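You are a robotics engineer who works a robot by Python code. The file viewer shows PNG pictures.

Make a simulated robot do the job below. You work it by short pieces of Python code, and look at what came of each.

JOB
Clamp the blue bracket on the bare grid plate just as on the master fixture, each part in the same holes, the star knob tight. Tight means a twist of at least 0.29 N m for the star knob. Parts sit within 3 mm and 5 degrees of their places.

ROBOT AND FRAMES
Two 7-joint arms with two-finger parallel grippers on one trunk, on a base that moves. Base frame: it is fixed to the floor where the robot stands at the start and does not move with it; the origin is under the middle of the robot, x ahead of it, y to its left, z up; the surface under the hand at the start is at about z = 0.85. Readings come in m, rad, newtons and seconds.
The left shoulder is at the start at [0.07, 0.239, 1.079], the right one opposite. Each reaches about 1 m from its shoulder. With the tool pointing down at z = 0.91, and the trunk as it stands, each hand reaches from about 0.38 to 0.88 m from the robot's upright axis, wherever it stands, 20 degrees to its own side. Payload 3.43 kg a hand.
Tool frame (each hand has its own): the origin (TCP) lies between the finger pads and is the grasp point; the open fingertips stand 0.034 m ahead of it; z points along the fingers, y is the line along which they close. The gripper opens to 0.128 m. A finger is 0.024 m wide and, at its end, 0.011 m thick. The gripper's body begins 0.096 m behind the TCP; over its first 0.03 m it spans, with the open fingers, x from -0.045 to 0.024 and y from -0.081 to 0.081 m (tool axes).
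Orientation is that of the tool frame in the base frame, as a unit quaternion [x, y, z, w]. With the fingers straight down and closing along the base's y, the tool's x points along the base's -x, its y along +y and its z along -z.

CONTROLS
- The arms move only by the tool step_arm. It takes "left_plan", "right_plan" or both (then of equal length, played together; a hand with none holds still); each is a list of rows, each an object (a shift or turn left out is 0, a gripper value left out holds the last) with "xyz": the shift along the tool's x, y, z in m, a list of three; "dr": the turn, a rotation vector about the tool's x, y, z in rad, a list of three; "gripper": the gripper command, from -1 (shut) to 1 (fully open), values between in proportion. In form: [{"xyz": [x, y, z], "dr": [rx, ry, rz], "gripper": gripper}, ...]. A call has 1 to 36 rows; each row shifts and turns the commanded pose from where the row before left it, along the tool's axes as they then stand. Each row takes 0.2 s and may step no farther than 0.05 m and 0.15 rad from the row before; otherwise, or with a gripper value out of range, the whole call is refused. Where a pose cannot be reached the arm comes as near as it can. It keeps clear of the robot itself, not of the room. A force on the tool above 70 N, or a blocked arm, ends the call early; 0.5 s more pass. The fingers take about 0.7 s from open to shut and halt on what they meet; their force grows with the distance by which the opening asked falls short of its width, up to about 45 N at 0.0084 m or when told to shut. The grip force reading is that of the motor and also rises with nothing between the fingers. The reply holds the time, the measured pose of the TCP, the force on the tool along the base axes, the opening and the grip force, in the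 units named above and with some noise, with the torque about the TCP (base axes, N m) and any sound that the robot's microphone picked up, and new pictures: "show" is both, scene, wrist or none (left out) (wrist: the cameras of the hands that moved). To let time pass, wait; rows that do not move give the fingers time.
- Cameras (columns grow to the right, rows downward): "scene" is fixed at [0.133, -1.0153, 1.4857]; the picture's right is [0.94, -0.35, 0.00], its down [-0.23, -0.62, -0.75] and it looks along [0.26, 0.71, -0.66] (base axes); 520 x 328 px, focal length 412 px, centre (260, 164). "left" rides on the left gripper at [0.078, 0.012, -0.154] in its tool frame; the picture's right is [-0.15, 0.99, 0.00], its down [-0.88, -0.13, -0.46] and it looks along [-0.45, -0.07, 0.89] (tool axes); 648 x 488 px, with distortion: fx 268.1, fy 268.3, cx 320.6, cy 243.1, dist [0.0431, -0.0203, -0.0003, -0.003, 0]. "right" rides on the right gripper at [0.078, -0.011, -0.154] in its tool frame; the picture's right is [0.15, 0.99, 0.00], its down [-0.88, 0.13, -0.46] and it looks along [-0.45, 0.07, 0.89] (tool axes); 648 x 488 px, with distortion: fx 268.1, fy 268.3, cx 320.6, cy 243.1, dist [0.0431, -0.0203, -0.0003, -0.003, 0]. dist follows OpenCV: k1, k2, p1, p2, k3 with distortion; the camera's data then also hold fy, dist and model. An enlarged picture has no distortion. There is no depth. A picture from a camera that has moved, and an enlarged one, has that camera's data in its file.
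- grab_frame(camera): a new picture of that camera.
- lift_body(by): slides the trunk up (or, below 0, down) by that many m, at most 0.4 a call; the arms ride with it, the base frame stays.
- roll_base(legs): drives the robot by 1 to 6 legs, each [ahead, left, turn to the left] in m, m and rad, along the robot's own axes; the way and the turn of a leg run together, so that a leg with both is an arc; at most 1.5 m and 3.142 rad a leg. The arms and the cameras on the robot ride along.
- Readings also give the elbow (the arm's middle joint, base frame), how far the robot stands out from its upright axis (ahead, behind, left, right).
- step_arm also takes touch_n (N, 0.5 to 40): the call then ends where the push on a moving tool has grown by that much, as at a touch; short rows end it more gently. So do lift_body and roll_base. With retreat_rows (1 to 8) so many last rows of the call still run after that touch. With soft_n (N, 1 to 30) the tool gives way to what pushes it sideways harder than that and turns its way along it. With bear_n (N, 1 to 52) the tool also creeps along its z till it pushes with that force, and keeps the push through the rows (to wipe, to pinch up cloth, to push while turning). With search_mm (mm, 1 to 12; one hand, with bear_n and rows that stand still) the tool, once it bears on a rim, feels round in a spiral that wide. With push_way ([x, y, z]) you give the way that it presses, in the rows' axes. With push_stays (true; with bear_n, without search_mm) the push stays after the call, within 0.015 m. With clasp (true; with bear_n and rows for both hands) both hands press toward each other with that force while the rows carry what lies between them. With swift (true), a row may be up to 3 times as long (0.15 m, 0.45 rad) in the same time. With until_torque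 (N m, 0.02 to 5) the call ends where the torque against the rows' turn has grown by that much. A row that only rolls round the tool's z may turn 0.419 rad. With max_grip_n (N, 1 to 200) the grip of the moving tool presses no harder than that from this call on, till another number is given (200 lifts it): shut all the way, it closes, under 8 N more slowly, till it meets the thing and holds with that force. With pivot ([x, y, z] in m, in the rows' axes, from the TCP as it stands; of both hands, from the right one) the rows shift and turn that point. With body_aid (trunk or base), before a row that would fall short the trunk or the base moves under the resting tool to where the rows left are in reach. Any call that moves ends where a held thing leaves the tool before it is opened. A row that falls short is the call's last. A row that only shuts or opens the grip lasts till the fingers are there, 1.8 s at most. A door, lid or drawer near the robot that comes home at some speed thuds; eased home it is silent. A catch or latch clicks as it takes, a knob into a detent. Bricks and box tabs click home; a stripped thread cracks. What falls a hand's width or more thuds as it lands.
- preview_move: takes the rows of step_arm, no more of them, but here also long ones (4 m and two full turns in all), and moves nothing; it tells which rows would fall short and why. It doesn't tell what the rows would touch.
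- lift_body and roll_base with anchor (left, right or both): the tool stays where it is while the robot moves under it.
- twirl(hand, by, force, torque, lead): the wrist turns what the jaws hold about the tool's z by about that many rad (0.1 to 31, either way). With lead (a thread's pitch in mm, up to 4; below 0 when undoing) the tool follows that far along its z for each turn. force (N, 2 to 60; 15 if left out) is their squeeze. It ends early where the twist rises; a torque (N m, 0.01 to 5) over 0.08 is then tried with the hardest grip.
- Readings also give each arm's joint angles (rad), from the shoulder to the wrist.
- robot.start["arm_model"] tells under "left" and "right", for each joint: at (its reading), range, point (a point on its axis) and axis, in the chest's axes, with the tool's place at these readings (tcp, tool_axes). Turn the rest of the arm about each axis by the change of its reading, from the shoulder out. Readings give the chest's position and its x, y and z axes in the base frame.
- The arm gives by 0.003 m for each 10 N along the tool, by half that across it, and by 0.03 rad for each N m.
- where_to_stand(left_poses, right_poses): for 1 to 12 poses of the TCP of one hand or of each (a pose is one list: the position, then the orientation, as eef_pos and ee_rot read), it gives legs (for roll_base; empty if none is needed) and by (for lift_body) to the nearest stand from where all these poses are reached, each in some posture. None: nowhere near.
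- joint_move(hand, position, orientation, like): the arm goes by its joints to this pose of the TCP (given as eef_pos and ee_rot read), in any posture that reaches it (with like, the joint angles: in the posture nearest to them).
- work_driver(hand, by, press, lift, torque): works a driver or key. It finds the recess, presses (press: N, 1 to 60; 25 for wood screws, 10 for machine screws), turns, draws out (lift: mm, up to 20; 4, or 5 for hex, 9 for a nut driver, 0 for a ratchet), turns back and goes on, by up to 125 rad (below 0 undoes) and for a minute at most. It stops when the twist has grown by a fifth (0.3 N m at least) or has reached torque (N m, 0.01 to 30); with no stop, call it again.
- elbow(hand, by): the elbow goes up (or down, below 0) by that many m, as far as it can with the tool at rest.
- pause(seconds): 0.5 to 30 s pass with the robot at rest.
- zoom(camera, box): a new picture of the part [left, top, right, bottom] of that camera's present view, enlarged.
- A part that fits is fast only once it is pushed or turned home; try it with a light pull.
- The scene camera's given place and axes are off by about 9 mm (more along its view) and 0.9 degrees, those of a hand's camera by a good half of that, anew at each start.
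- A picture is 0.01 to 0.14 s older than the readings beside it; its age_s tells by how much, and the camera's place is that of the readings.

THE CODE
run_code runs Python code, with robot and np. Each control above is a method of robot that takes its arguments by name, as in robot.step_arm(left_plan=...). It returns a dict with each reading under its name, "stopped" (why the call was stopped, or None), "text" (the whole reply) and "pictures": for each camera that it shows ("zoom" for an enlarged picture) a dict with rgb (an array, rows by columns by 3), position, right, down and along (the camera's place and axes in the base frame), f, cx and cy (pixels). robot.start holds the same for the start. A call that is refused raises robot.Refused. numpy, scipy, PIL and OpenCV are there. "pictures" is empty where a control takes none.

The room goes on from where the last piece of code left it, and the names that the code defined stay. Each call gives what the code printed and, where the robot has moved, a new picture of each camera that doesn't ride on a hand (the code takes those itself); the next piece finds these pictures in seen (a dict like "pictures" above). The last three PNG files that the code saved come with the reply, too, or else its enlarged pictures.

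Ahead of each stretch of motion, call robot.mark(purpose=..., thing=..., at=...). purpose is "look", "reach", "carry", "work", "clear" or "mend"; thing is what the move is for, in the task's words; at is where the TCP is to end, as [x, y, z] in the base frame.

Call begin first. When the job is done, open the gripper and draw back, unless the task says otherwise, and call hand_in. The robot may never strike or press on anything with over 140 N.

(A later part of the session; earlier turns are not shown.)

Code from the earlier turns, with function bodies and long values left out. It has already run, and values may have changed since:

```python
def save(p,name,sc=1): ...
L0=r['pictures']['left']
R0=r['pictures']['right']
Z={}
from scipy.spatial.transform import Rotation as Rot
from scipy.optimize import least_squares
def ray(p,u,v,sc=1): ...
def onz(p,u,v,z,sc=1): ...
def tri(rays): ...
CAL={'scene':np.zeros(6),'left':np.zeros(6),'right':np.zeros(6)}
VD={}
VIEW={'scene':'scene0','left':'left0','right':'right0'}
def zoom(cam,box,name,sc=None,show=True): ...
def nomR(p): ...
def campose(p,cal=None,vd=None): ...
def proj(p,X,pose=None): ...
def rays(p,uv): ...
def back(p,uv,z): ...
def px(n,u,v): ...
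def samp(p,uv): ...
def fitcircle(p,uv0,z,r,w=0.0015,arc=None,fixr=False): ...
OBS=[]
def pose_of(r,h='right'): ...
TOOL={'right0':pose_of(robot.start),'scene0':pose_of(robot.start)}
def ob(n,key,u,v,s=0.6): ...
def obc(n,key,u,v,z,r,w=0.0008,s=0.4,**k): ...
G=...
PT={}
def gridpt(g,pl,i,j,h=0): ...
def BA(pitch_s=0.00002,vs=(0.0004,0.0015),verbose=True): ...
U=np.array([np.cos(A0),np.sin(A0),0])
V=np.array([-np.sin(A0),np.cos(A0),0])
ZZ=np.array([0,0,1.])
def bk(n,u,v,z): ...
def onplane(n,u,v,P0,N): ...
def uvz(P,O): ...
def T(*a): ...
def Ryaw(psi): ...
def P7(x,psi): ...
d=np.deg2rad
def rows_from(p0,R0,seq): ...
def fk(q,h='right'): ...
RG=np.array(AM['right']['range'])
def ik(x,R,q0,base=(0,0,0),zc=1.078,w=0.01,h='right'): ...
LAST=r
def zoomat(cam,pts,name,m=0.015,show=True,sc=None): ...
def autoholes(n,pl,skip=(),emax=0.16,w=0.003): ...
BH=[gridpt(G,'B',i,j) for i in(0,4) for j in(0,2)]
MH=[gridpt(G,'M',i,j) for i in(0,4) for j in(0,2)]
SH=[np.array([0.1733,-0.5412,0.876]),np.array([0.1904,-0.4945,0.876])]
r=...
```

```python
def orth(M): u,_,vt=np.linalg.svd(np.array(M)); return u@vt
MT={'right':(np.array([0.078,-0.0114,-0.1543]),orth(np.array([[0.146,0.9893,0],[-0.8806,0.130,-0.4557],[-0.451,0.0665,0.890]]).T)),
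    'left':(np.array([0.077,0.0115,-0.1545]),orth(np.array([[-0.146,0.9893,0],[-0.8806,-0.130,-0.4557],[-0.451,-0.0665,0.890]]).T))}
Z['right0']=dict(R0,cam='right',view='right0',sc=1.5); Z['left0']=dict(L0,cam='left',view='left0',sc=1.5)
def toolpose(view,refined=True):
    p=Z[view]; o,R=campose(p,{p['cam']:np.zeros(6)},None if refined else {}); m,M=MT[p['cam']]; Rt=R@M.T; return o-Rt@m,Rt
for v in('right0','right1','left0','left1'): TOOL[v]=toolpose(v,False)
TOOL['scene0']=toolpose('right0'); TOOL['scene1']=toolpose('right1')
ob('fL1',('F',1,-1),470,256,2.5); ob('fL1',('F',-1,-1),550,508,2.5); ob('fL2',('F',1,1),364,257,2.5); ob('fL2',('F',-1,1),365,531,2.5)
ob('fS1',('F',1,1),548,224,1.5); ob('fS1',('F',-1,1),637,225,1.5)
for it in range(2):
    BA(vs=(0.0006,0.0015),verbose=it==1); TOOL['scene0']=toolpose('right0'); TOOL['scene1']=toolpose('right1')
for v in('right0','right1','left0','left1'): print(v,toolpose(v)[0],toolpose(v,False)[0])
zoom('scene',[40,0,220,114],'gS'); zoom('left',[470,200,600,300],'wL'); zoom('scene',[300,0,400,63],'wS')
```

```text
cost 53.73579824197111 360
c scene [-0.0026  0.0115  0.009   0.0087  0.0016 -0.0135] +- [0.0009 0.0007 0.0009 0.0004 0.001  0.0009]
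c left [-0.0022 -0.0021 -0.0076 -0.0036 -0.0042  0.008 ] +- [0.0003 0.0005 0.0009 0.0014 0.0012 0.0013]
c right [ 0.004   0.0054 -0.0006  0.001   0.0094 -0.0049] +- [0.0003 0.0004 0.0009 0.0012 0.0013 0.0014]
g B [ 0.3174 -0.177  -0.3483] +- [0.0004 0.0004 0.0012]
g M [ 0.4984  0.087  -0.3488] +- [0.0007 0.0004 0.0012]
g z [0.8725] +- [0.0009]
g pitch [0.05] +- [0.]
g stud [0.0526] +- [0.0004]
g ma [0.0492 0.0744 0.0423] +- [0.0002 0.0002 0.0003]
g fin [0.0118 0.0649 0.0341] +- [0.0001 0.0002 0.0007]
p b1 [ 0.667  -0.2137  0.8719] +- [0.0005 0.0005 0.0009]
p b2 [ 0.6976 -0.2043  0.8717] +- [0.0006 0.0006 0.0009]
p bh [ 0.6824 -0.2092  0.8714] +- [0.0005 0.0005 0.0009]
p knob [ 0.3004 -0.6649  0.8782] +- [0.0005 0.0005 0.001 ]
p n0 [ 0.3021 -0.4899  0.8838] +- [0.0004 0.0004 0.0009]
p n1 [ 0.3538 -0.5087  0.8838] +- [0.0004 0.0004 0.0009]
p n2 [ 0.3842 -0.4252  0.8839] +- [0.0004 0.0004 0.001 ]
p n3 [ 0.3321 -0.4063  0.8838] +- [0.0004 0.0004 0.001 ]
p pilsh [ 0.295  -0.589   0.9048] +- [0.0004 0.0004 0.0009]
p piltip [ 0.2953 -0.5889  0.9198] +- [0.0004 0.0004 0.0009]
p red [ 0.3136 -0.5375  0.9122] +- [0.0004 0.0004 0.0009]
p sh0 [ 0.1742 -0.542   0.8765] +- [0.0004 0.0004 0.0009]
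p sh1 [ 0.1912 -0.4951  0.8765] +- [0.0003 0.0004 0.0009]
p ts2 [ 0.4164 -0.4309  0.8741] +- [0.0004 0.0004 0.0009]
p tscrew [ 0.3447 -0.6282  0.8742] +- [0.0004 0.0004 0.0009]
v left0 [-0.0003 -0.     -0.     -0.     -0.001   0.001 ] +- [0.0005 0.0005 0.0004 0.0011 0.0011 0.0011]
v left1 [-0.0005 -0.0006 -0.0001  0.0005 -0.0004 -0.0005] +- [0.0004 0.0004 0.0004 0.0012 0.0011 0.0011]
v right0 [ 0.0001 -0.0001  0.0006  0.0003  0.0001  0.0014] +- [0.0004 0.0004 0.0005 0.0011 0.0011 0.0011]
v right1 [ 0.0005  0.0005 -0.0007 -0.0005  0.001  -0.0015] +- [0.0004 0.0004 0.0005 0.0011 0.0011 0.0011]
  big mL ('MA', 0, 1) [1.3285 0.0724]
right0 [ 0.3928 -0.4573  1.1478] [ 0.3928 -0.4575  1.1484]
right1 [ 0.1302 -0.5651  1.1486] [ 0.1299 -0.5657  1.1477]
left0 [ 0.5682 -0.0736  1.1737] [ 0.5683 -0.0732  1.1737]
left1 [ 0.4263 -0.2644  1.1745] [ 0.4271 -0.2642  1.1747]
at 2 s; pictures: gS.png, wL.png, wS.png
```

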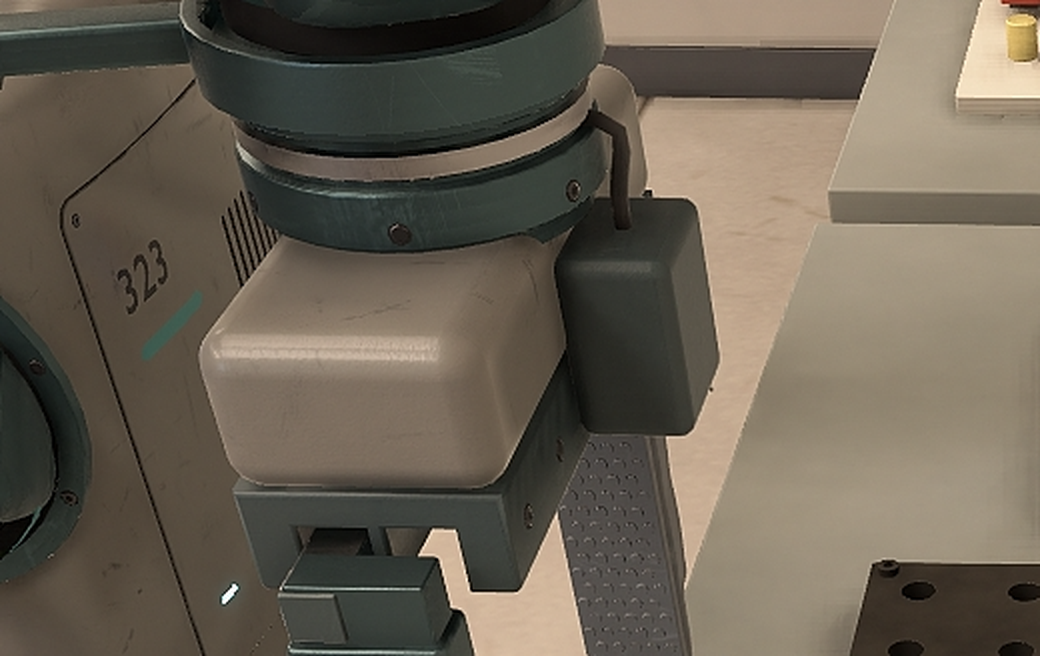

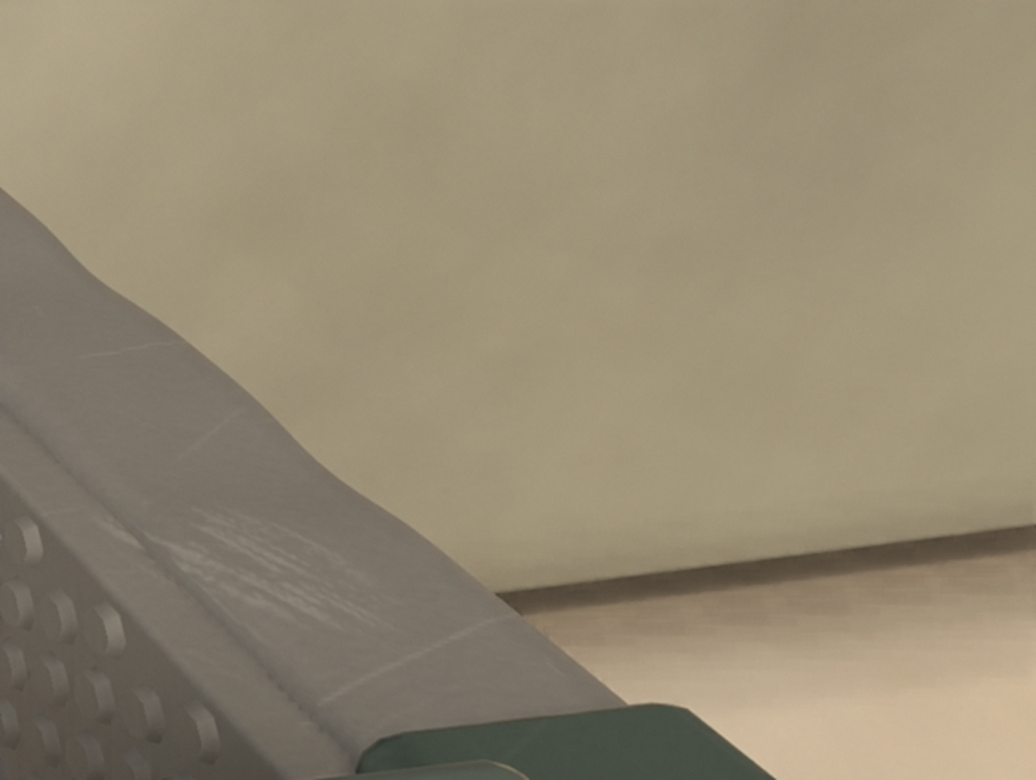

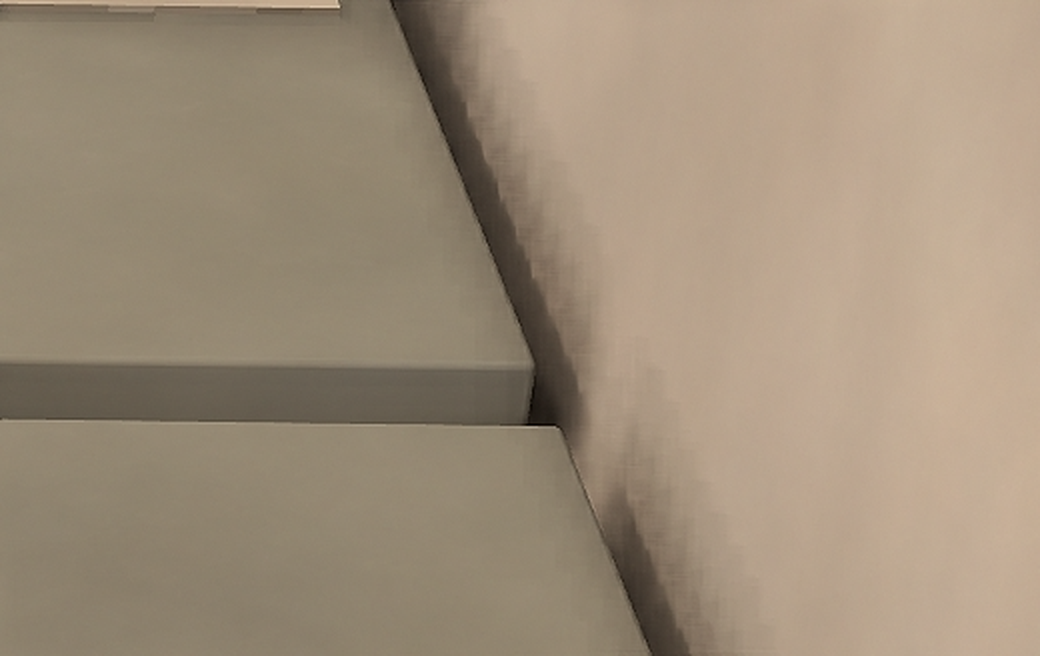

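```python
from scipy.spatial.transform import Slerp
CMD={'left':toolpose('left1'),'right':toolpose('right1')}
def gcmd(gap): return float(np.clip(gap/0.128*2-1,-1,1))
def path(h,pts,R1=None,grip=None,step=0.042,blend=0.04,n=None,rspan=(0,1),gfrom=0):
    p0,R0=CMD[h]; R1=R0 if R1 is None else R1; W=[p0]+[np.array(p,float) for p in pts]; C=[W[0]]
    for i in range(1,len(W)-1):
        a=W[i-1]-W[i]; b=W[i+1]-W[i]; la=np.linalg.norm(a); lb=np.linalg.norm(b)
        A=W[i]+a/la*min(blend,la/2); B=W[i]+b/lb*min(blend,lb/2)
        C+=[(1-t)**2*A+2*t*(1-t)*W[i]+t*t*B for t in np.linspace(0,1,12)]
    C=np.array(C+[W[-1]]); s=np.r_[0,np.cumsum(np.linalg.norm(np.diff(C,axis=0),axis=1)+1e-12)]
    rv=Rot.from_matrix(R0.T@R1).as_rotvec(); ang=np.linalg.norm(rv)/(rspan[1]-rspan[0])
    def prof(n): return np.minimum(1,np.minimum(np.arange(1,n+1),np.arange(n,0,-1))/2.5)
    if n is None:
        n=1
        while max(s[-1]/step,ang/0.14)*prof(n).max()/prof(n).sum()>1: n+=1
    t=np.cumsum(prof(n)); t/=t[-1]
    return [(np.array([np.interp(x*s[-1],s,C[:,k]) for k in range(3)]),R0@Rot.from_rotvec(rv*np.clip((x-rspan[0])/(rspan[1]-rspan[0]),0,1)).as_matrix(),grip if x>=gfrom else None) for x in t]
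LOG=[]
def rep(r,hs):
    for h in hs:
        p,R=pose_of(r,h); print(h,'pos',p,'d_cmd(uvz mm)',uvz(p,CMD[h][0]),'drot',Rot.from_matrix(R@CMD[h][1].T).as_rotvec(),'F',r[h+'_ft_force'],'T',r[h+'_ft_torque'],'gap',r[h+'_finger_gap'],r[h+'_finger_force'],'q',r[h+'_joint angles'],'elb',r[h+'_elbow'])
    print('t',r['clock'],'stopped:',r['stopped'],[l for l in r['text'].split('\n') if not l.startswith(('left_','right_','clock','trunk','robot x','stands','chest'))])
def run(left=None,right=None,**kw):
    global LAST
    S={h:s for h,s in(('left',left),('right',right)) if s}; n=max(len(s) for s in S.values())
    for h in S: S[h]=S[h]+[S[h][-1]]*(n-len(S[h]))
    r=robot.step_arm(**{h+'_plan':rows_from(*CMD[h],s) for h,s in S.items()},**kw); LAST=r; LOG.append(r)
    for h,s in S.items(): CMD[h]=(s[-1][0],s[-1][1])
    rep(r,S); return r
VN=[1]
def look(c,show=True):
    VN[0]+=1; VIEW[c]=v=c+str(VN[0]); p=robot.grab_frame(camera=c)['pictures'][c]; p.update(cam=c,view=v,sc=1.5); Z[v]=p; TOOL[v]=toolpose(v,False)
    if show: save(p,c+'.png',1.5)
    t,Rt=pose_of(LAST,c); print(v,'cam in tool',Rt.T@(p['position']-t),'camtool-cmd',uvz(TOOL[v][0],CMD[c][0]),Rot.from_matrix(TOOL[v][1]@CMD[c][1].T).as_rotvec()); return v
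bd=PT['b2']-PT['b1']; bya=np.arctan2(bd[1],bd[0]); print(np.rad2deg(bya))
TILT=Rot.from_euler('y',d(-8)).as_matrix()
RB=Ryaw(bya)@TILT; print(RB[:,2])
hov=PT['bh']-RB[:,2]*(0.034+0.05)
seq=path('left',[hov],RB,gcmd(0.05))
print(robot.preview_move(left_plan=rows_from(*CMD['left'],seq+[(PT['bh']-RB[:,2]*0.02,RB)]))['text'])
assert RB[0,2]>0
robot.mark(purpose='reach',thing='blue bracket',at=hov.tolist())
run(left=seq); look('left')
```

```text
16.967753363108343
[ 0.1331  0.0406 -0.9903]
every row is in reach
left pos [ 0.6707 -0.2104  0.9538] d_cmd(uvz mm) [-1.2  1.9 -0.8] drot [-0.0007  0.0019 -0.0024] F [0.8, -0.1, 0.5] T [-0.01, 0.01, 0.01] gap 0.05 0.0 q [1.812, 0.12, -1.765, 0.93, -1.419, 1.562, -1.71] elb [0.4658, 0.0771, 1.1772]
t 5.0 stopped: None ["left joints allow a turn about the tool's z of: [1.222, -4.712]"]
left2 cam in tool [ 0.0773  0.0117 -0.1539] camtool-cmd [-1.5  1.4 -1.6] [-0.0029  0.0033 -0.0039]
at 5 s; pictures: scene, left.png
```

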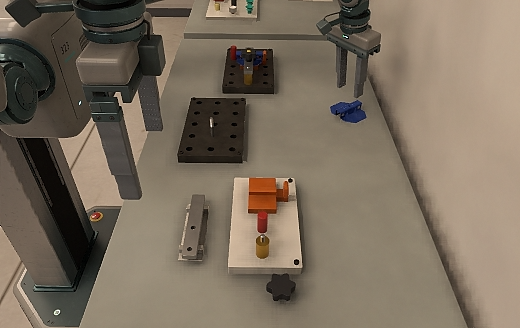

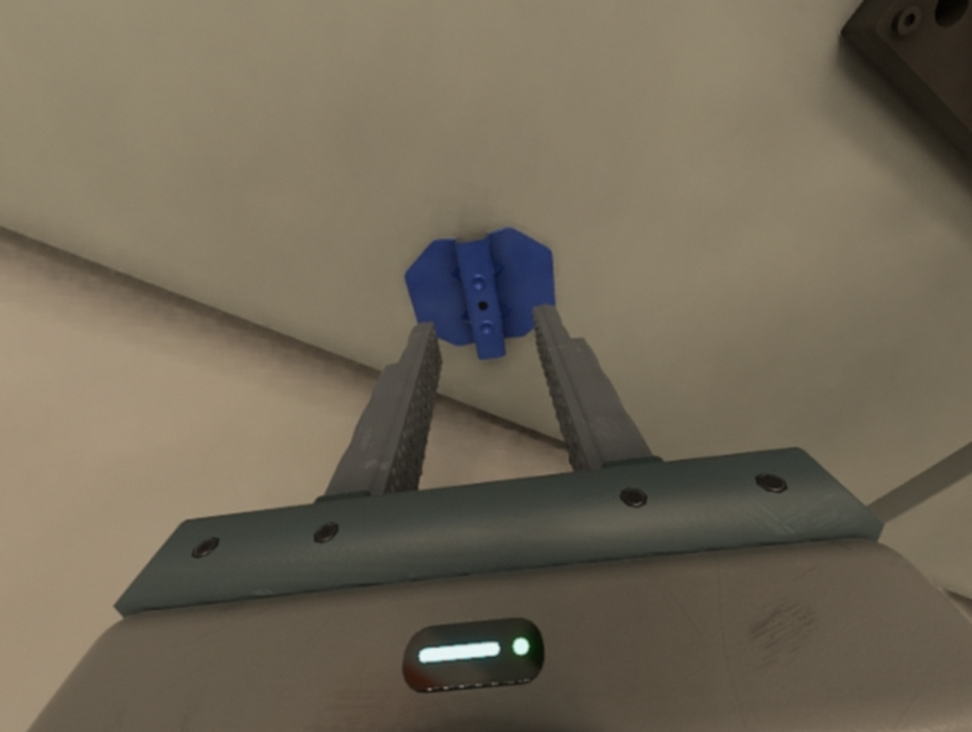

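```python
base=(-0.083,-0.004,-0.349)
def ik2(x,R,q0,ez):
    Rb=Rot.from_euler('z',base[2]).as_matrix(); xc=Rb.T@(np.array(x)-[base[0]+0.003,base[1],1.078]); Rc=Rb.T@R
    def f(q):
        p,Q,P=fk(q); return np.r_[(p-xc)*10,Rot.from_matrix(Q@Rc.T).as_rotvec()*3,(P[3][2]-ez)]
    return least_squares(f,q0,bounds=(RG[:,0],RG[:,1])).x
A0=G['B'][2]; U=np.array([np.cos(A0),np.sin(A0),0]); V=np.array([-np.sin(A0),np.cos(A0),0]); RD=Ryaw(A0)
NC=np.mean([PT['n%d'%i] for i in range(4)],0)
q0=np.array(LAST['right_joint angles']); Rb=Rot.from_euler('z',base[2]).as_matrix(); cb=np.array([base[0],base[1],1.078])
for ez in(0.12,0.16,0.2):
    q1=ik2([NC[0],NC[1],1.02],RD,np.array([1.86,0.89,-1.76,1.91,1.75,-1.54,1.]),ez); print(ez,q1)
    for t in np.linspace(0,1,6):
        p,Q,P=fk(q0+(q1-q0)*t); print('   ',Rb@p+cb,(Rb@Q)[:,2],Rb@P[3]+cb)
```

```text
0.12 [ 1.9789  0.8652 -1.6591  1.8451  1.8904 -1.7134  0.9906]
    [ 0.124  -0.562   1.1512] [ 0.0018 -0.0044 -1.    ] [-0.2117 -0.5696  1.3438]
    [ 0.0815 -0.6186  1.0873] [ 0.1482  0.1813 -0.9722] [-0.2764 -0.6123  1.2292]
    [ 0.116  -0.6166  1.0103] [ 0.205   0.3558 -0.9118] [-0.2497 -0.651   1.1195]
    [ 0.2003 -0.5684  0.971 ] [ 0.1472  0.4321 -0.8898] [-0.1527 -0.6761  1.0668]
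    [ 0.2841 -0.5025  0.9784] [ 0.044   0.3231 -0.9454] [-0.0335 -0.6736  1.0965]
    [ 0.34   -0.4575  1.02  ] [ 0.  0. -1.] [ 0.0558 -0.6314  1.198 ]
0.16 [ 2.1404  0.8432 -1.8903  1.8451  1.9614 -1.5873  0.9437]
    [ 0.124  -0.562   1.1512] [ 0.0018 -0.0044 -1.    ] [-0.2117 -0.5696  1.3438]
    [ 0.0829 -0.6181  1.0823] [ 0.1699  0.2061 -0.9637] [-0.2801 -0.6122  1.225 ]
    [ 0.126 -0.609  1.003] [ 0.2326  0.3998 -0.8866] [-0.2485 -0.6519  1.1142]
    [ 0.216  -0.5513  0.9673] [ 0.1614  0.4803 -0.8621] [-0.1449 -0.6771  1.0707]
    [ 0.2952 -0.4841  0.9774] [ 0.0457  0.3536 -0.9343] [-0.0276 -0.6711  1.1187]
    [ 0.34   -0.4575  1.02  ] [ 0.  0. -1.] [ 0.0446 -0.6211  1.238 ]
0.2 [ 2.2889  0.7966 -2.1116  1.8451  2.0411 -1.4615  0.886 ]
    [ 0.124  -0.562   1.1512] [ 0.0018 -0.0044 -1.    ] [-0.2117 -0.5696  1.3438]
    [ 0.0855 -0.6165  1.0762] [ 0.1918  0.2363 -0.9526] [-0.2825 -0.6133  1.2191]
    [ 0.1391 -0.5982  0.995 ] [ 0.2561  0.4512 -0.8549] [-0.2435 -0.6543  1.1069]
    [ 0.2343 -0.529   0.9637] [ 0.1657  0.5337 -0.8293] [-0.1313 -0.6783  1.0742]
    [ 0.307  -0.4615  0.9754] [ 0.0388  0.3849 -0.9222] [-0.0166 -0.6661  1.142 ]
    [ 0.34   -0.4575  1.02  ] [ 0.  0. -1.] [ 0.0363 -0.6047  1.278 ]
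at 5 s; pictures: none, as the robot has not moved
```

```python
tgt=np.array([NC[0],NC[1],1.07]); q1=ik2(tgt,RD,np.array([1.86,0.89,-1.76,1.91,1.75,-1.54,1.]),0.2); print(q1)
low=min(min((Rb@(p+Q@[0,s*0.075,0.034])+cb)[2] for s in(1,-1)) for p,Q,_ in [fk(q0+(q1-q0)*t) for t in np.linspace(0,1,20)]); print(low); assert low>0.93
robot.mark(purpose='reach',thing='orange nest',at=tgt.tolist())
P=P7(tgt,A0); r=robot.joint_move(hand='right',position=P[:3],orientation=P[3:],like=q1.tolist()); LAST=r; CMD['right']=(tgt,RD); rep(r,['right']); look('right')
```

```text
[ 2.2754  0.8002 -1.9709  1.7755  2.0625 -1.6082  0.8852]
0.9196024704845231
Traceback (most recent call last):
  File "code23", line 3, in <module>
    low=min(min((Rb@(p+Q@[0,s*0.075,0.034])+cb)[2] for s in(1,-1)) for p,Q,_ in [fk(q0+(q1-q0)*t) for t in np.linspace(0,1,20)]); print(low); assert low>0.93
                                                                                                                                                     ^^^^^^^^
AssertionError
at 5 s; pictures: none, as the robot has not moved
```

```python
tgt=np.array([NC[0],NC[1],1.09]); q1=ik2(tgt,RD,np.array([1.86,0.89,-1.76,1.91,1.75,-1.54,1.]),0.2); print(q1)
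tips=np.array([Rb@(p+Q@[0,s*0.075,0.034])+cb for s in(1,-1) for p,Q,_ in [fk(q0+(q1-q0)*t) for t in np.linspace(0,1,20)]]); print(tips[tips[:,2].argmin()]); assert tips[:,2].min()>0.93
robot.mark(purpose='reach',thing='orange nest',at=tgt.tolist())
P=P7(tgt,A0); r=robot.joint_move(hand='right',position=P[:3],orientation=P[3:],like=q1.tolist()); LAST=r; CMD['right']=(tgt,RD); rep(r,['right']); look('right')
```

```text
[ 2.2664  0.7971 -1.9118  1.7428  2.0678 -1.6675  0.8861]
[ 0.1872 -0.5958  0.929 ]
Traceback (most recent call last):
  File "code24", line 3, in <module>
    tips=np.array([Rb@(p+Q@[0,s*0.075,0.034])+cb for s in(1,-1) for p,Q,_ in [fk(q0+(q1-q0)*t) for t in np.linspace(0,1,20)]]); print(tips[tips[:,2].argmin()]); assert tips[:,2].min()>0.93
                                                                                                                                                                        ^^^^^^^^^^^^^^^^^^^^
AssertionError
at 5 s; pictures: none, as the robot has not moved
```

```python
print(np.linalg.norm(tips-PT['piltip'],axis=1).min(),np.linalg.norm(tips-PT['red'],axis=1).min())
robot.mark(purpose='reach',thing='orange nest',at=tgt.tolist())
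P=P7(tgt,A0); r=robot.joint_move(hand='right',position=P[:3],orientation=P[3:],like=q1.tolist()); LAST=r; CMD['right']=(tgt,RD); rep(r,['right']); look('right')
```

```text
0.062468686397457306 0.06504100528055232
right pos [ 0.342  -0.459   1.0898] d_cmd(uvz mm) [-0.5 -1.7 -0.2] drot [0.0043 0.0013 0.0006] F [0.6, 0.1, 0.0] T [0.02, 0.02, 0.0] gap 0.1278 0.0 q [2.244, 0.813, -1.857, 1.763, 2.054, -1.696, 0.913] elb [0.0447, -0.61, 1.2682]
t 15.8 stopped: None []
right3 cam in tool [ 0.0788 -0.0102 -0.1523] camtool-cmd [-1.2 -0.5 -2.1] [0.0033 0.0006 0.0026]
at 16 s; pictures: scene, right.png
```

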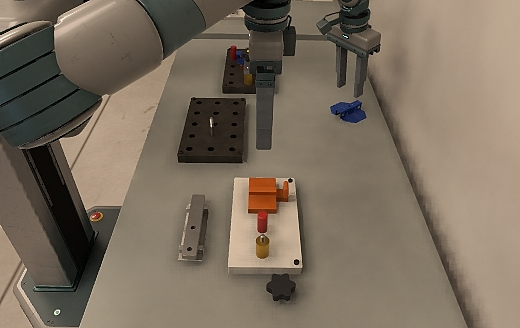

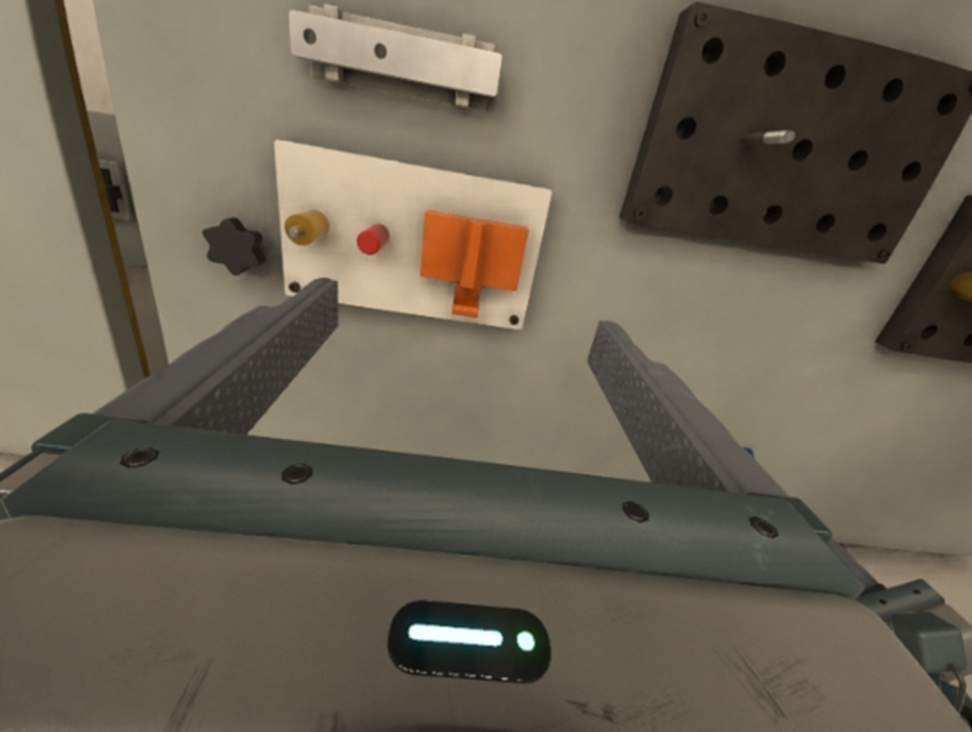

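```python
zoomat('right',BH,'r3B',show=False); autoholes('r3B','B',skip=[(2,1)])
zoomat('right',SH,'r3s',m=0.03,show=False)
for i in(0,1):
    n='r3s'; X=PT['sh%d'%i]; u,r,e,c=fitcircle(Z[n],proj(Z[n],X),X[2],0.00475,0.0025); u,r,e,c=fitcircle(Z[n],u,X[2],0.00475,0.001); print(n,i,r,e,uvz(c,X)); OBS.append((n,('P','sh%d'%i),u,0.5))
zoomat('right',[PT['n%d'%i] for i in range(4)]+[PT['ts2']],'r3n',m=0.012)
zoomat('right',[PT['knob']-0.015*V,PT['red'],PT['tscrew']],'r3k',m=0.02)
zoomat('scene',[tgt-0.034*ZZ+0.064*V,tgt-0.034*ZZ-0.064*V],'s3f',m=0.03)
```

```text
r3B [((0, 0), (-0.6, -0.7)), ((0, 1), (-0.9, -0.7)), ((0, 2), (-1.2, -0.6)), ((1, 0), (-0.6, -1.0)), ((1, 2), (-1.2, -1.0)), ((2, 0), (-0.7, -1.3)), ((2, 2), (-1.2, -1.3)), ((3, 0), (-0.7, -1.6)), ((3, 1), (-0.9, -1.6)), ((3, 2), (-1.2, -1.6)), ((4, 0), (-0.7, -1.9)), ((4, 1), (-1.0, -1.9)), ((4, 2), (-1.2, -1.9))]
r3s 0 0.004705300414265698 0.017652857995165437 [-0.6  1.   0. ]
r3s 1 0.004707148115350305 0.021692139909330138 [-0.7  0.7  0. ]
at 16 s; pictures: r3n.png, r3k.png, s3f.png
```

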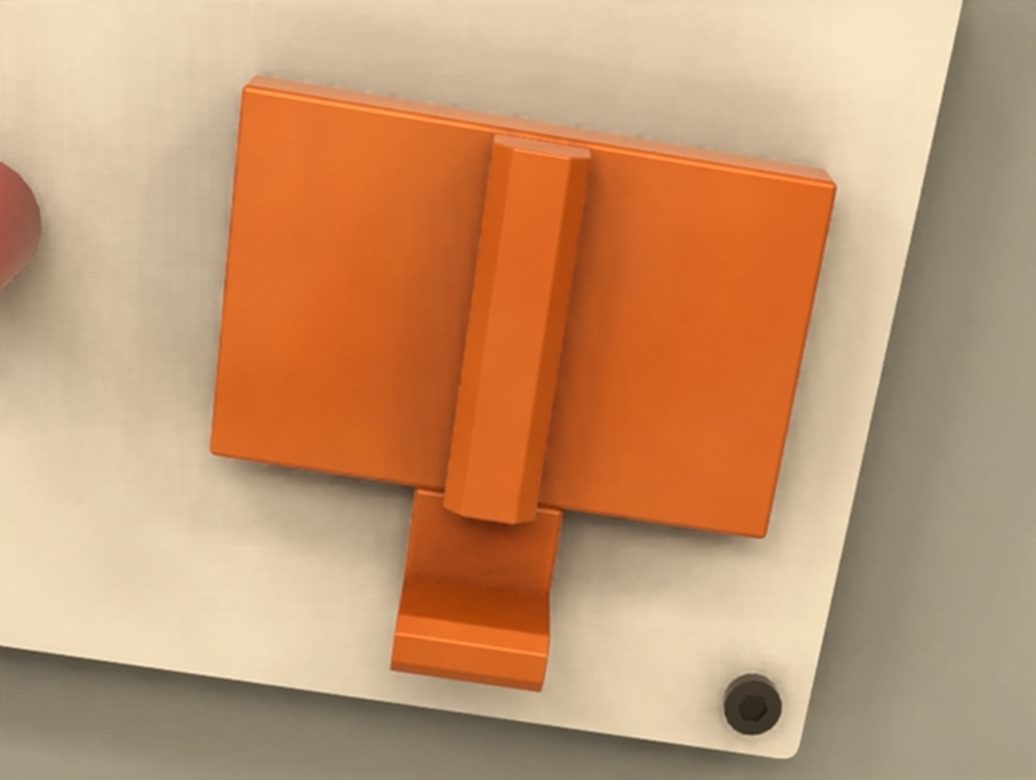

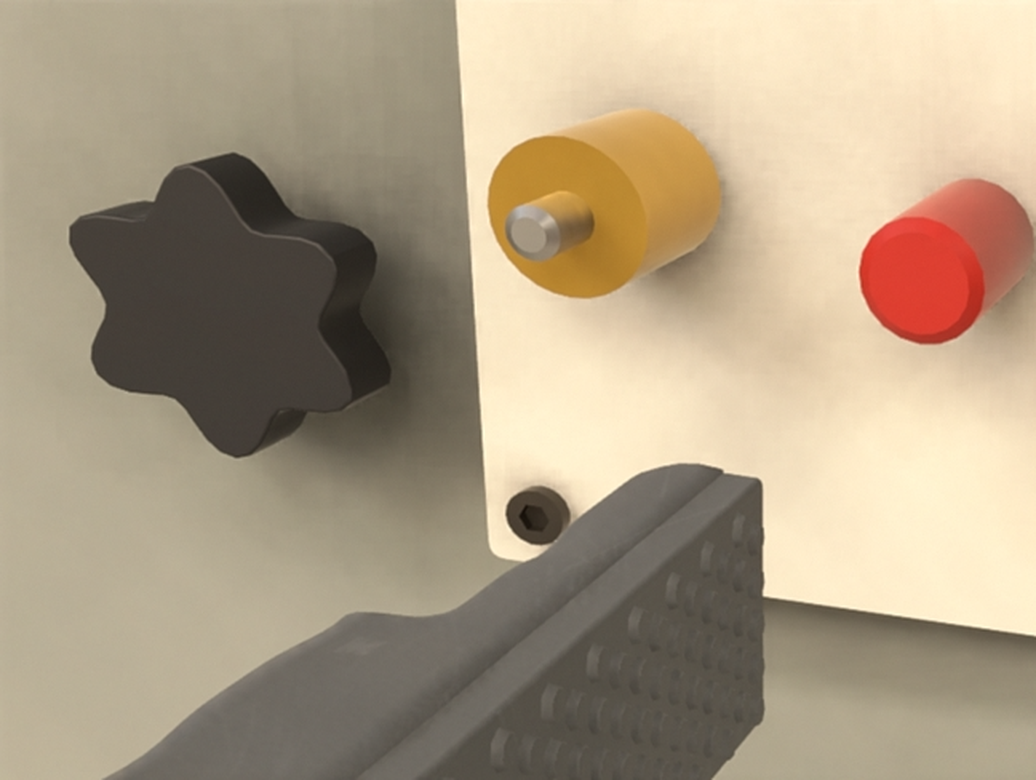

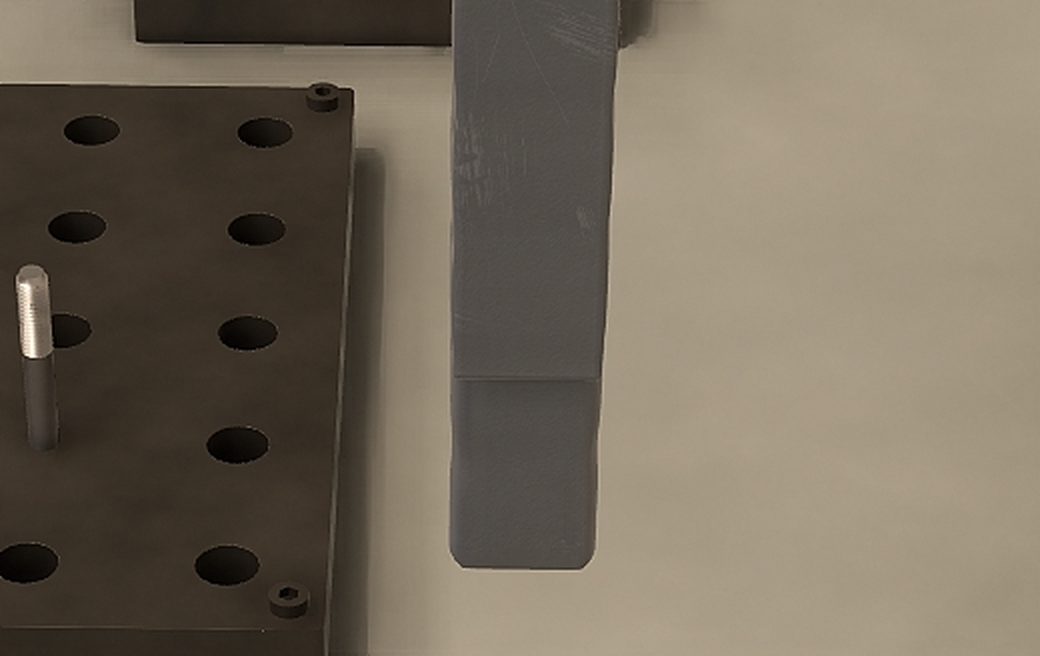

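```python
for k,q in dict(n0=(243,88),n1=(210,454),n2=(764,539),n3=(837,184),ts2=(753,708)).items(): ob('r3n',('P',k),*q,0.9)
for k,q in dict(red=(915,283),piltip=(528,235),pilsh=(568,217),tscrew=(533,518),knob=(214,313)).items(): ob('r3k',('P',k),*q,0.9)
BA(vs=(0.0008,0.0025))
def upd():
    global A0,U,V,RD,NC
    A0=G['B'][2]; U=np.array([np.cos(A0),np.sin(A0),0]); V=np.array([-np.sin(A0),np.cos(A0),0]); RD=Ryaw(A0); NC=np.mean([PT['n%d'%i] for i in range(4)],0)
upd()
tp=toolpose('right3'); print(uvz(tp[0],CMD['right'][0]),Rot.from_matrix(tp[1]@CMD['right'][1].T).as_rotvec())
print('finger centre in scene',uvz(onplane('s3f',523,569,tp[0]-0.075*V,V),tp[0]))
CMD['right']=tp
robot.mark(purpose='reach',thing='orange nest',at=[NC[0],NC[1],0.919])
run(right=path('right',[[NC[0],NC[1],0.94]],RD,gcmd(0.036))); look('right')
zoomat('scene',[NC],'s4',m=0.06); zoomat('right',[PT['n%d'%i] for i in range(4)]+[PT['ts2']],'r4n',m=0.012)
```

```text
cost 61.99799922837191 416
c scene [-0.0027  0.0114  0.009   0.0086  0.0016 -0.0135] +- [0.001  0.0007 0.0009 0.0004 0.0012 0.001 ]
c left [-0.0022 -0.0023 -0.0076 -0.0043 -0.0039  0.0078] +- [0.0004 0.0005 0.0009 0.0019 0.0017 0.0016]
c right [ 0.004   0.0055 -0.0009  0.0014  0.0092 -0.0045] +- [0.0004 0.0004 0.0009 0.0014 0.0015 0.0015]
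g B [ 0.3173 -0.1768 -0.3485] +- [0.0005 0.0005 0.0014]
g M [ 0.4983  0.0871 -0.3488] +- [0.0008 0.0005 0.0014]
g z [0.8723] +- [0.0009]
g pitch [0.05] +- [0.]
g stud [0.0526] +- [0.0004]
g ma [0.0492 0.0744 0.0423] +- [0.0002 0.0002 0.0003]
g fin [0.0118 0.0649 0.0341] +- [0.0001 0.0002 0.0007]
p b1 [ 0.667  -0.2135  0.8718] +- [0.0006 0.0006 0.001 ]
p b2 [ 0.6975 -0.2042  0.8715] +- [0.0006 0.0006 0.001 ]
p bh [ 0.6824 -0.209   0.8712] +- [0.0005 0.0006 0.0009]
p knob [ 0.3003 -0.6647  0.878 ] +- [0.0005 0.0005 0.001 ]
p n0 [ 0.302  -0.4899  0.8837] +- [0.0004 0.0005 0.0009]
p n1 [ 0.3537 -0.5087  0.8837] +- [0.0004 0.0005 0.0009]
p n2 [ 0.3842 -0.425   0.8837] +- [0.0004 0.0005 0.001 ]
p n3 [ 0.3321 -0.406   0.8836] +- [0.0004 0.0005 0.001 ]
p pilsh [ 0.295  -0.5889  0.9047] +- [0.0004 0.0005 0.0009]
p piltip [ 0.2952 -0.5888  0.9197] +- [0.0004 0.0005 0.0009]
p red [ 0.3136 -0.5374  0.9121] +- [0.0004 0.0005 0.0009]
p sh0 [ 0.1741 -0.5417  0.8762] +- [0.0004 0.0005 0.0009]
p sh1 [ 0.1911 -0.4948  0.8762] +- [0.0004 0.0005 0.0009]
p ts2 [ 0.4163 -0.4308  0.8739] +- [0.0004 0.0005 0.0009]
p tscrew [ 0.3446 -0.6281  0.874 ] +- [0.0004 0.0005 0.0009]
v left0 [-0.0001 -0.0001  0.      0.0004 -0.0012  0.0012] +- [0.0006 0.0006 0.0005 0.0017 0.0016 0.0016]
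v left1 [-0.0005 -0.0009 -0.0001  0.0007 -0.0006 -0.0002] +- [0.0005 0.0005 0.0005 0.0018 0.0017 0.0015]
v right0 [ 0.0003 -0.0003  0.001   0.0001  0.0002  0.001 ] +- [0.0005 0.0004 0.0005 0.0014 0.0014 0.0013]
v right1 [ 0.0008  0.0002 -0.0006 -0.0008  0.0007 -0.0019] +- [0.0005 0.0005 0.0005 0.0014 0.0014 0.0013]
v right3 [-0.0006  0.0013 -0.0009 -0.0006  0.0007  0.0008] +- [0.0005 0.0004 0.0005 0.0015 0.0014 0.0013]
  big mL ('MA', 0, 1) [1.3492 0.1037]
  big r1T ('P', 'red') [0.1055 1.3712]
[-0.3 -0.8 -0.7] [ 0.0042 -0.0002  0.0022]
finger centre in scene [ -0.2 -75.  -33.3]
right pos [ 0.3421 -0.4568  0.9399] d_cmd(uvz mm) [-1.1  0.2 -0.1] drot [-0.0023 -0.0016  0.0008] F [0.2, 0.7, 0.7] T [0.03, -0.01, 0.01] gap 0.036 0.0 q [2.039, 0.873, -1.934, 1.946, 1.84, -1.471, 1.004] elb [0.055, -0.6347, 1.206]
t 17.6 stopped: None ["right joints allow a turn about the tool's z of: [2.094, -4.014]"]
right4 cam in tool [ 0.0772 -0.0109 -0.1545] camtool-cmd [-0.1  0.1  0.1] [-0.0065 -0.001   0.0005]
at 18 s; pictures: scene, right.png, s4.png, r4n.png
```

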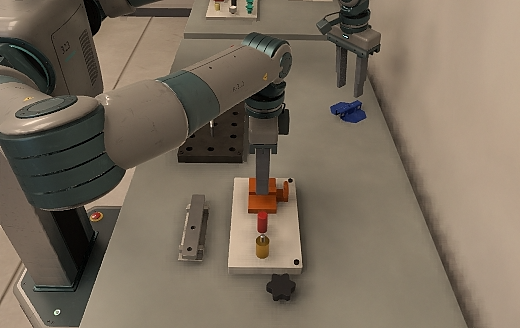

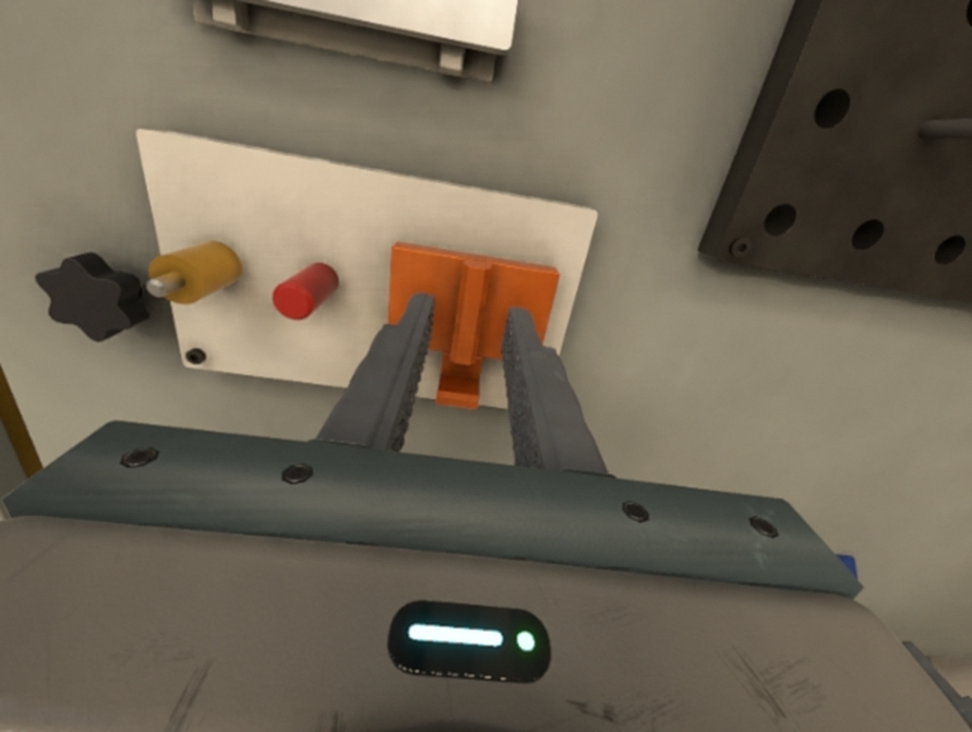

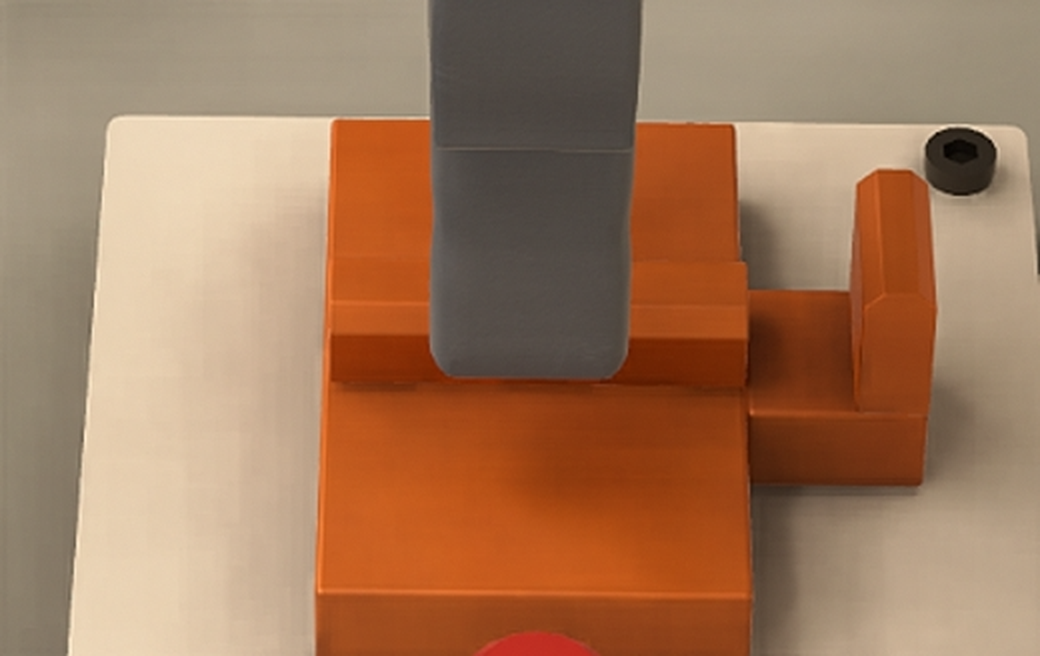

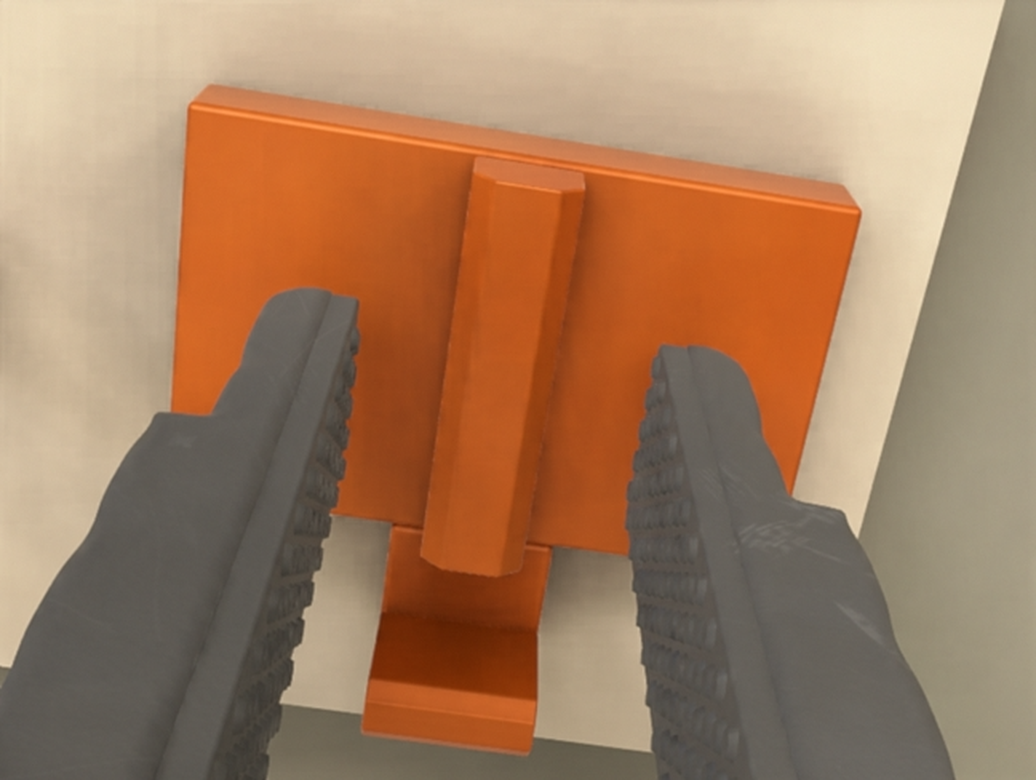

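```python
def model_pt(k):
    if k[0] in 'BM': return gridpt(G,*k)
    if k[0]=='P': return PT[k[1]]
    if k[0]=='STUD': return gridpt(G,'B',1,1,G['stud'][0])
def locate(v):
    O=[o for o in OBS if Z[o[0]]['view']==v and o[1][0] in('B','M','P','STUD')]
    def f(x):
        pose=campose(Z[v],CAL,{v:x}); return np.concatenate([(proj(Z[n],model_pt(k),pose)-uv)/s for n,k,uv,s in O]+[x/np.repeat([0.001,0.003],3)])
    s=least_squares(f,np.zeros(6),x_scale=1e-3,loss='soft_l1',f_scale=2); VD[v]=s.x; c=Z[v]['cam']; tp=toolpose(v)
    rv=Rot.from_matrix(tp[1]@CMD[c][1].T).as_rotvec()
    print('locate',v,len(O),'cost',round(s.cost,1),s.x,'tool',tp[0],'tool-cmd',uvz(tp[0],CMD[c][0]),'rot uvz',np.array([rv@U,rv@V,rv[2]])); return tp
ob('r4n',('P','n0'),188,105,1.2); ob('r4n',('P','n3'),862,211,1.2)
ob('r4n',('F',1,-1,0.036),359,299,1.5); ob('r4n',('F',1,1,0.036),661,345,1.5)
zoomat('right',[gridpt(G,'B',0,1),gridpt(G,'B',0,2),gridpt(G,'B',2,2)],'r4B',show=False); autoholes('r4B','B')
zoomat('right',[PT['knob']-0.015*V,PT['red'],PT['tscrew']],'r4k',m=0.02)
def autocirc(n,key,r,w=0.0012,s=0.8):
    X=PT[key]; u,rr,e,c=fitcircle(Z[n],proj(Z[n],X),X[2],r,w); u,rr,e,c=fitcircle(Z[n],u,X[2],rr,0.0006); print(n,key,round(rr*1000,2),round(e,3),uvz(c,X)); 
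    if e<0.12 and abs(rr-r)<0.0005: OBS.append((n,('P',key),u,s))
tp=locate('right4')
autocirc('r4k','red',0.008); autocirc('r4k','pilsh',0.0125)
tp=locate('right4')
```

```text
r4B [((0, 1), (1.2, -0.5)), ((0, 2), (1.0, -0.6)), ((1, 2), (1.1, -0.8)), ((2, 2), (1.2, -1.2))]
locate right4 6 cost 2.1 [-0.0005 -0.0005 -0.0003  0.0007  0.0037  0.0003] tool [ 0.3423 -0.457   0.94  ] tool-cmd [-0.8  0.1  0. ] rot uvz [-0.0024 -0.002   0.002 ]
r4k red 7.88 0.096 [0.4 0.  0. ]
r4k pilsh 12.01 0.02 [0.3 0.1 0. ]
locate right4 8 cost 3.5 [-0.0005 -0.0009 -0.0004 -0.0003  0.0036  0.001 ] tool [ 0.3421 -0.457   0.94  ] tool-cmd [-1.  0.  0.] rot uvz [-0.002  -0.0029  0.0013]
at 18 s; pictures: r4k.png
```

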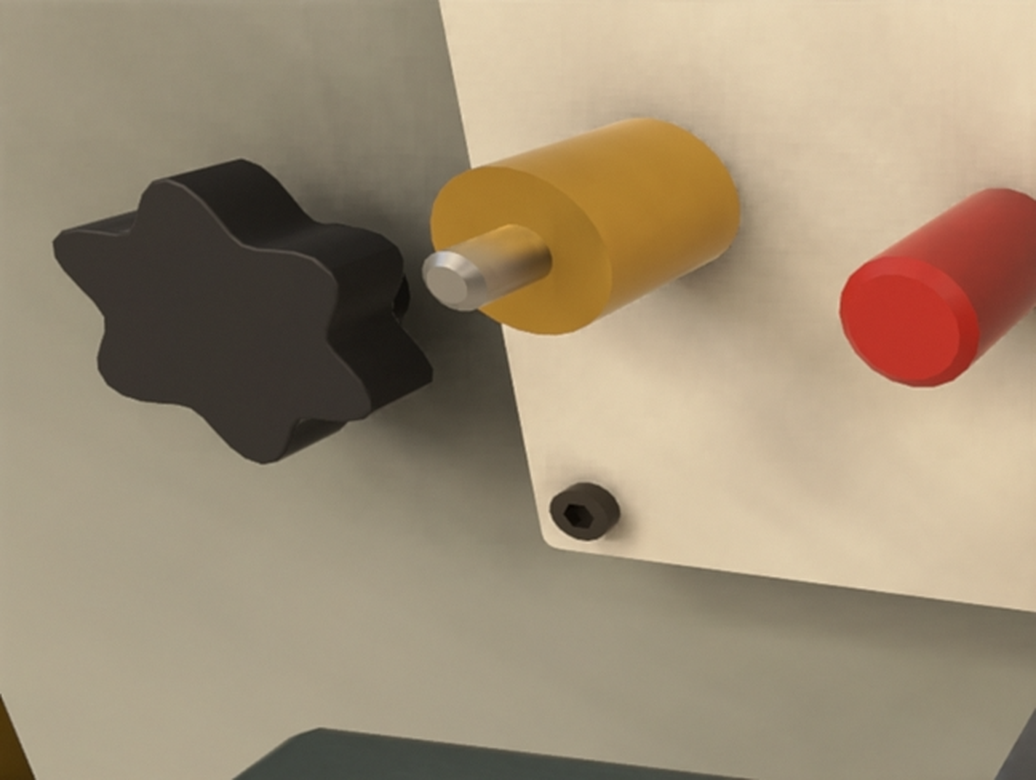

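```python
ob('r4k',('P','piltip'),447,285,1); ob('r4k',('P','tscrew'),579,515,1)
CMD['right']=tp
seq=path('right',[[NC[0],NC[1],0.919]],RD,n=3); seq+=[seq[-1],(seq[-1][0],RD,-1)]
run(right=seq); v=look('right',show=False)
zoomat('scene',[NC],'s5',m=0.06); zoomat('right',[PT['n%d'%i] for i in range(4)]+[PT['ts2']],'r5n',m=0.012)
zoomat('right',[gridpt(G,'B',0,1),gridpt(G,'B',0,2),gridpt(G,'B',2,2)],'r5B',show=False); autoholes('r5B','B')
zoomat('right',[PT['knob']-0.015*V,PT['red'],PT['tscrew']],'r5k',m=0.02,show=False)
locate(v); autocirc('r5k','red',0.0079); autocirc('r5k','pilsh',0.012); tp=locate(v)
```

```text
right pos [ 0.3444 -0.457   0.9199] d_cmd(uvz mm) [1.2 0.8 0.9] drot [-0.0036  0.0027 -0.0031] F [0.1, -0.1, 0.1] T [-0.05, 0.0, -0.05] gap 0.0138 44.9 q [2.002, 0.876, -1.941, 1.955, 1.805, -1.443, 1.018] elb [0.0559, -0.6382, 1.1955]
t 19.6 stopped: None ["right joints allow a turn about the tool's z of: [2.094, -4.014]"]
right5 cam in tool [ 0.079  -0.0124 -0.1536] camtool-cmd [ 0.3 -0.   0.3] [-0.0021  0.0014 -0.0045]
r5B [((0, 1), (-0.2, -0.0)), ((0, 2), (-0.1, -0.1)), ((1, 2), (-0.0, -0.1))]
locate right5 3 cost 0.2 [ 0.0001  0.      0.0003 -0.0007  0.0008 -0.0007] tool [ 0.3436 -0.4573  0.9191] tool-cmd [0.6 0.3 0.1] rot uvz [-0.002  -0.0001 -0.0035]
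r5k red 7.82 0.08 [ 0.7 -0.   0. ]
r5k pilsh 12.04 0.015 [ 0.6 -0.3  0. ]
locate right5 5 cost 1.5 [-0.0001 -0.0006  0.0004 -0.0018  0.0013  0.0012] tool [ 0.3433 -0.4573  0.9189] tool-cmd [ 0.3  0.2 -0.1] rot uvz [-0.0005 -0.001  -0.0049]
at 20 s; pictures: scene, s5.png, r5n.png
```

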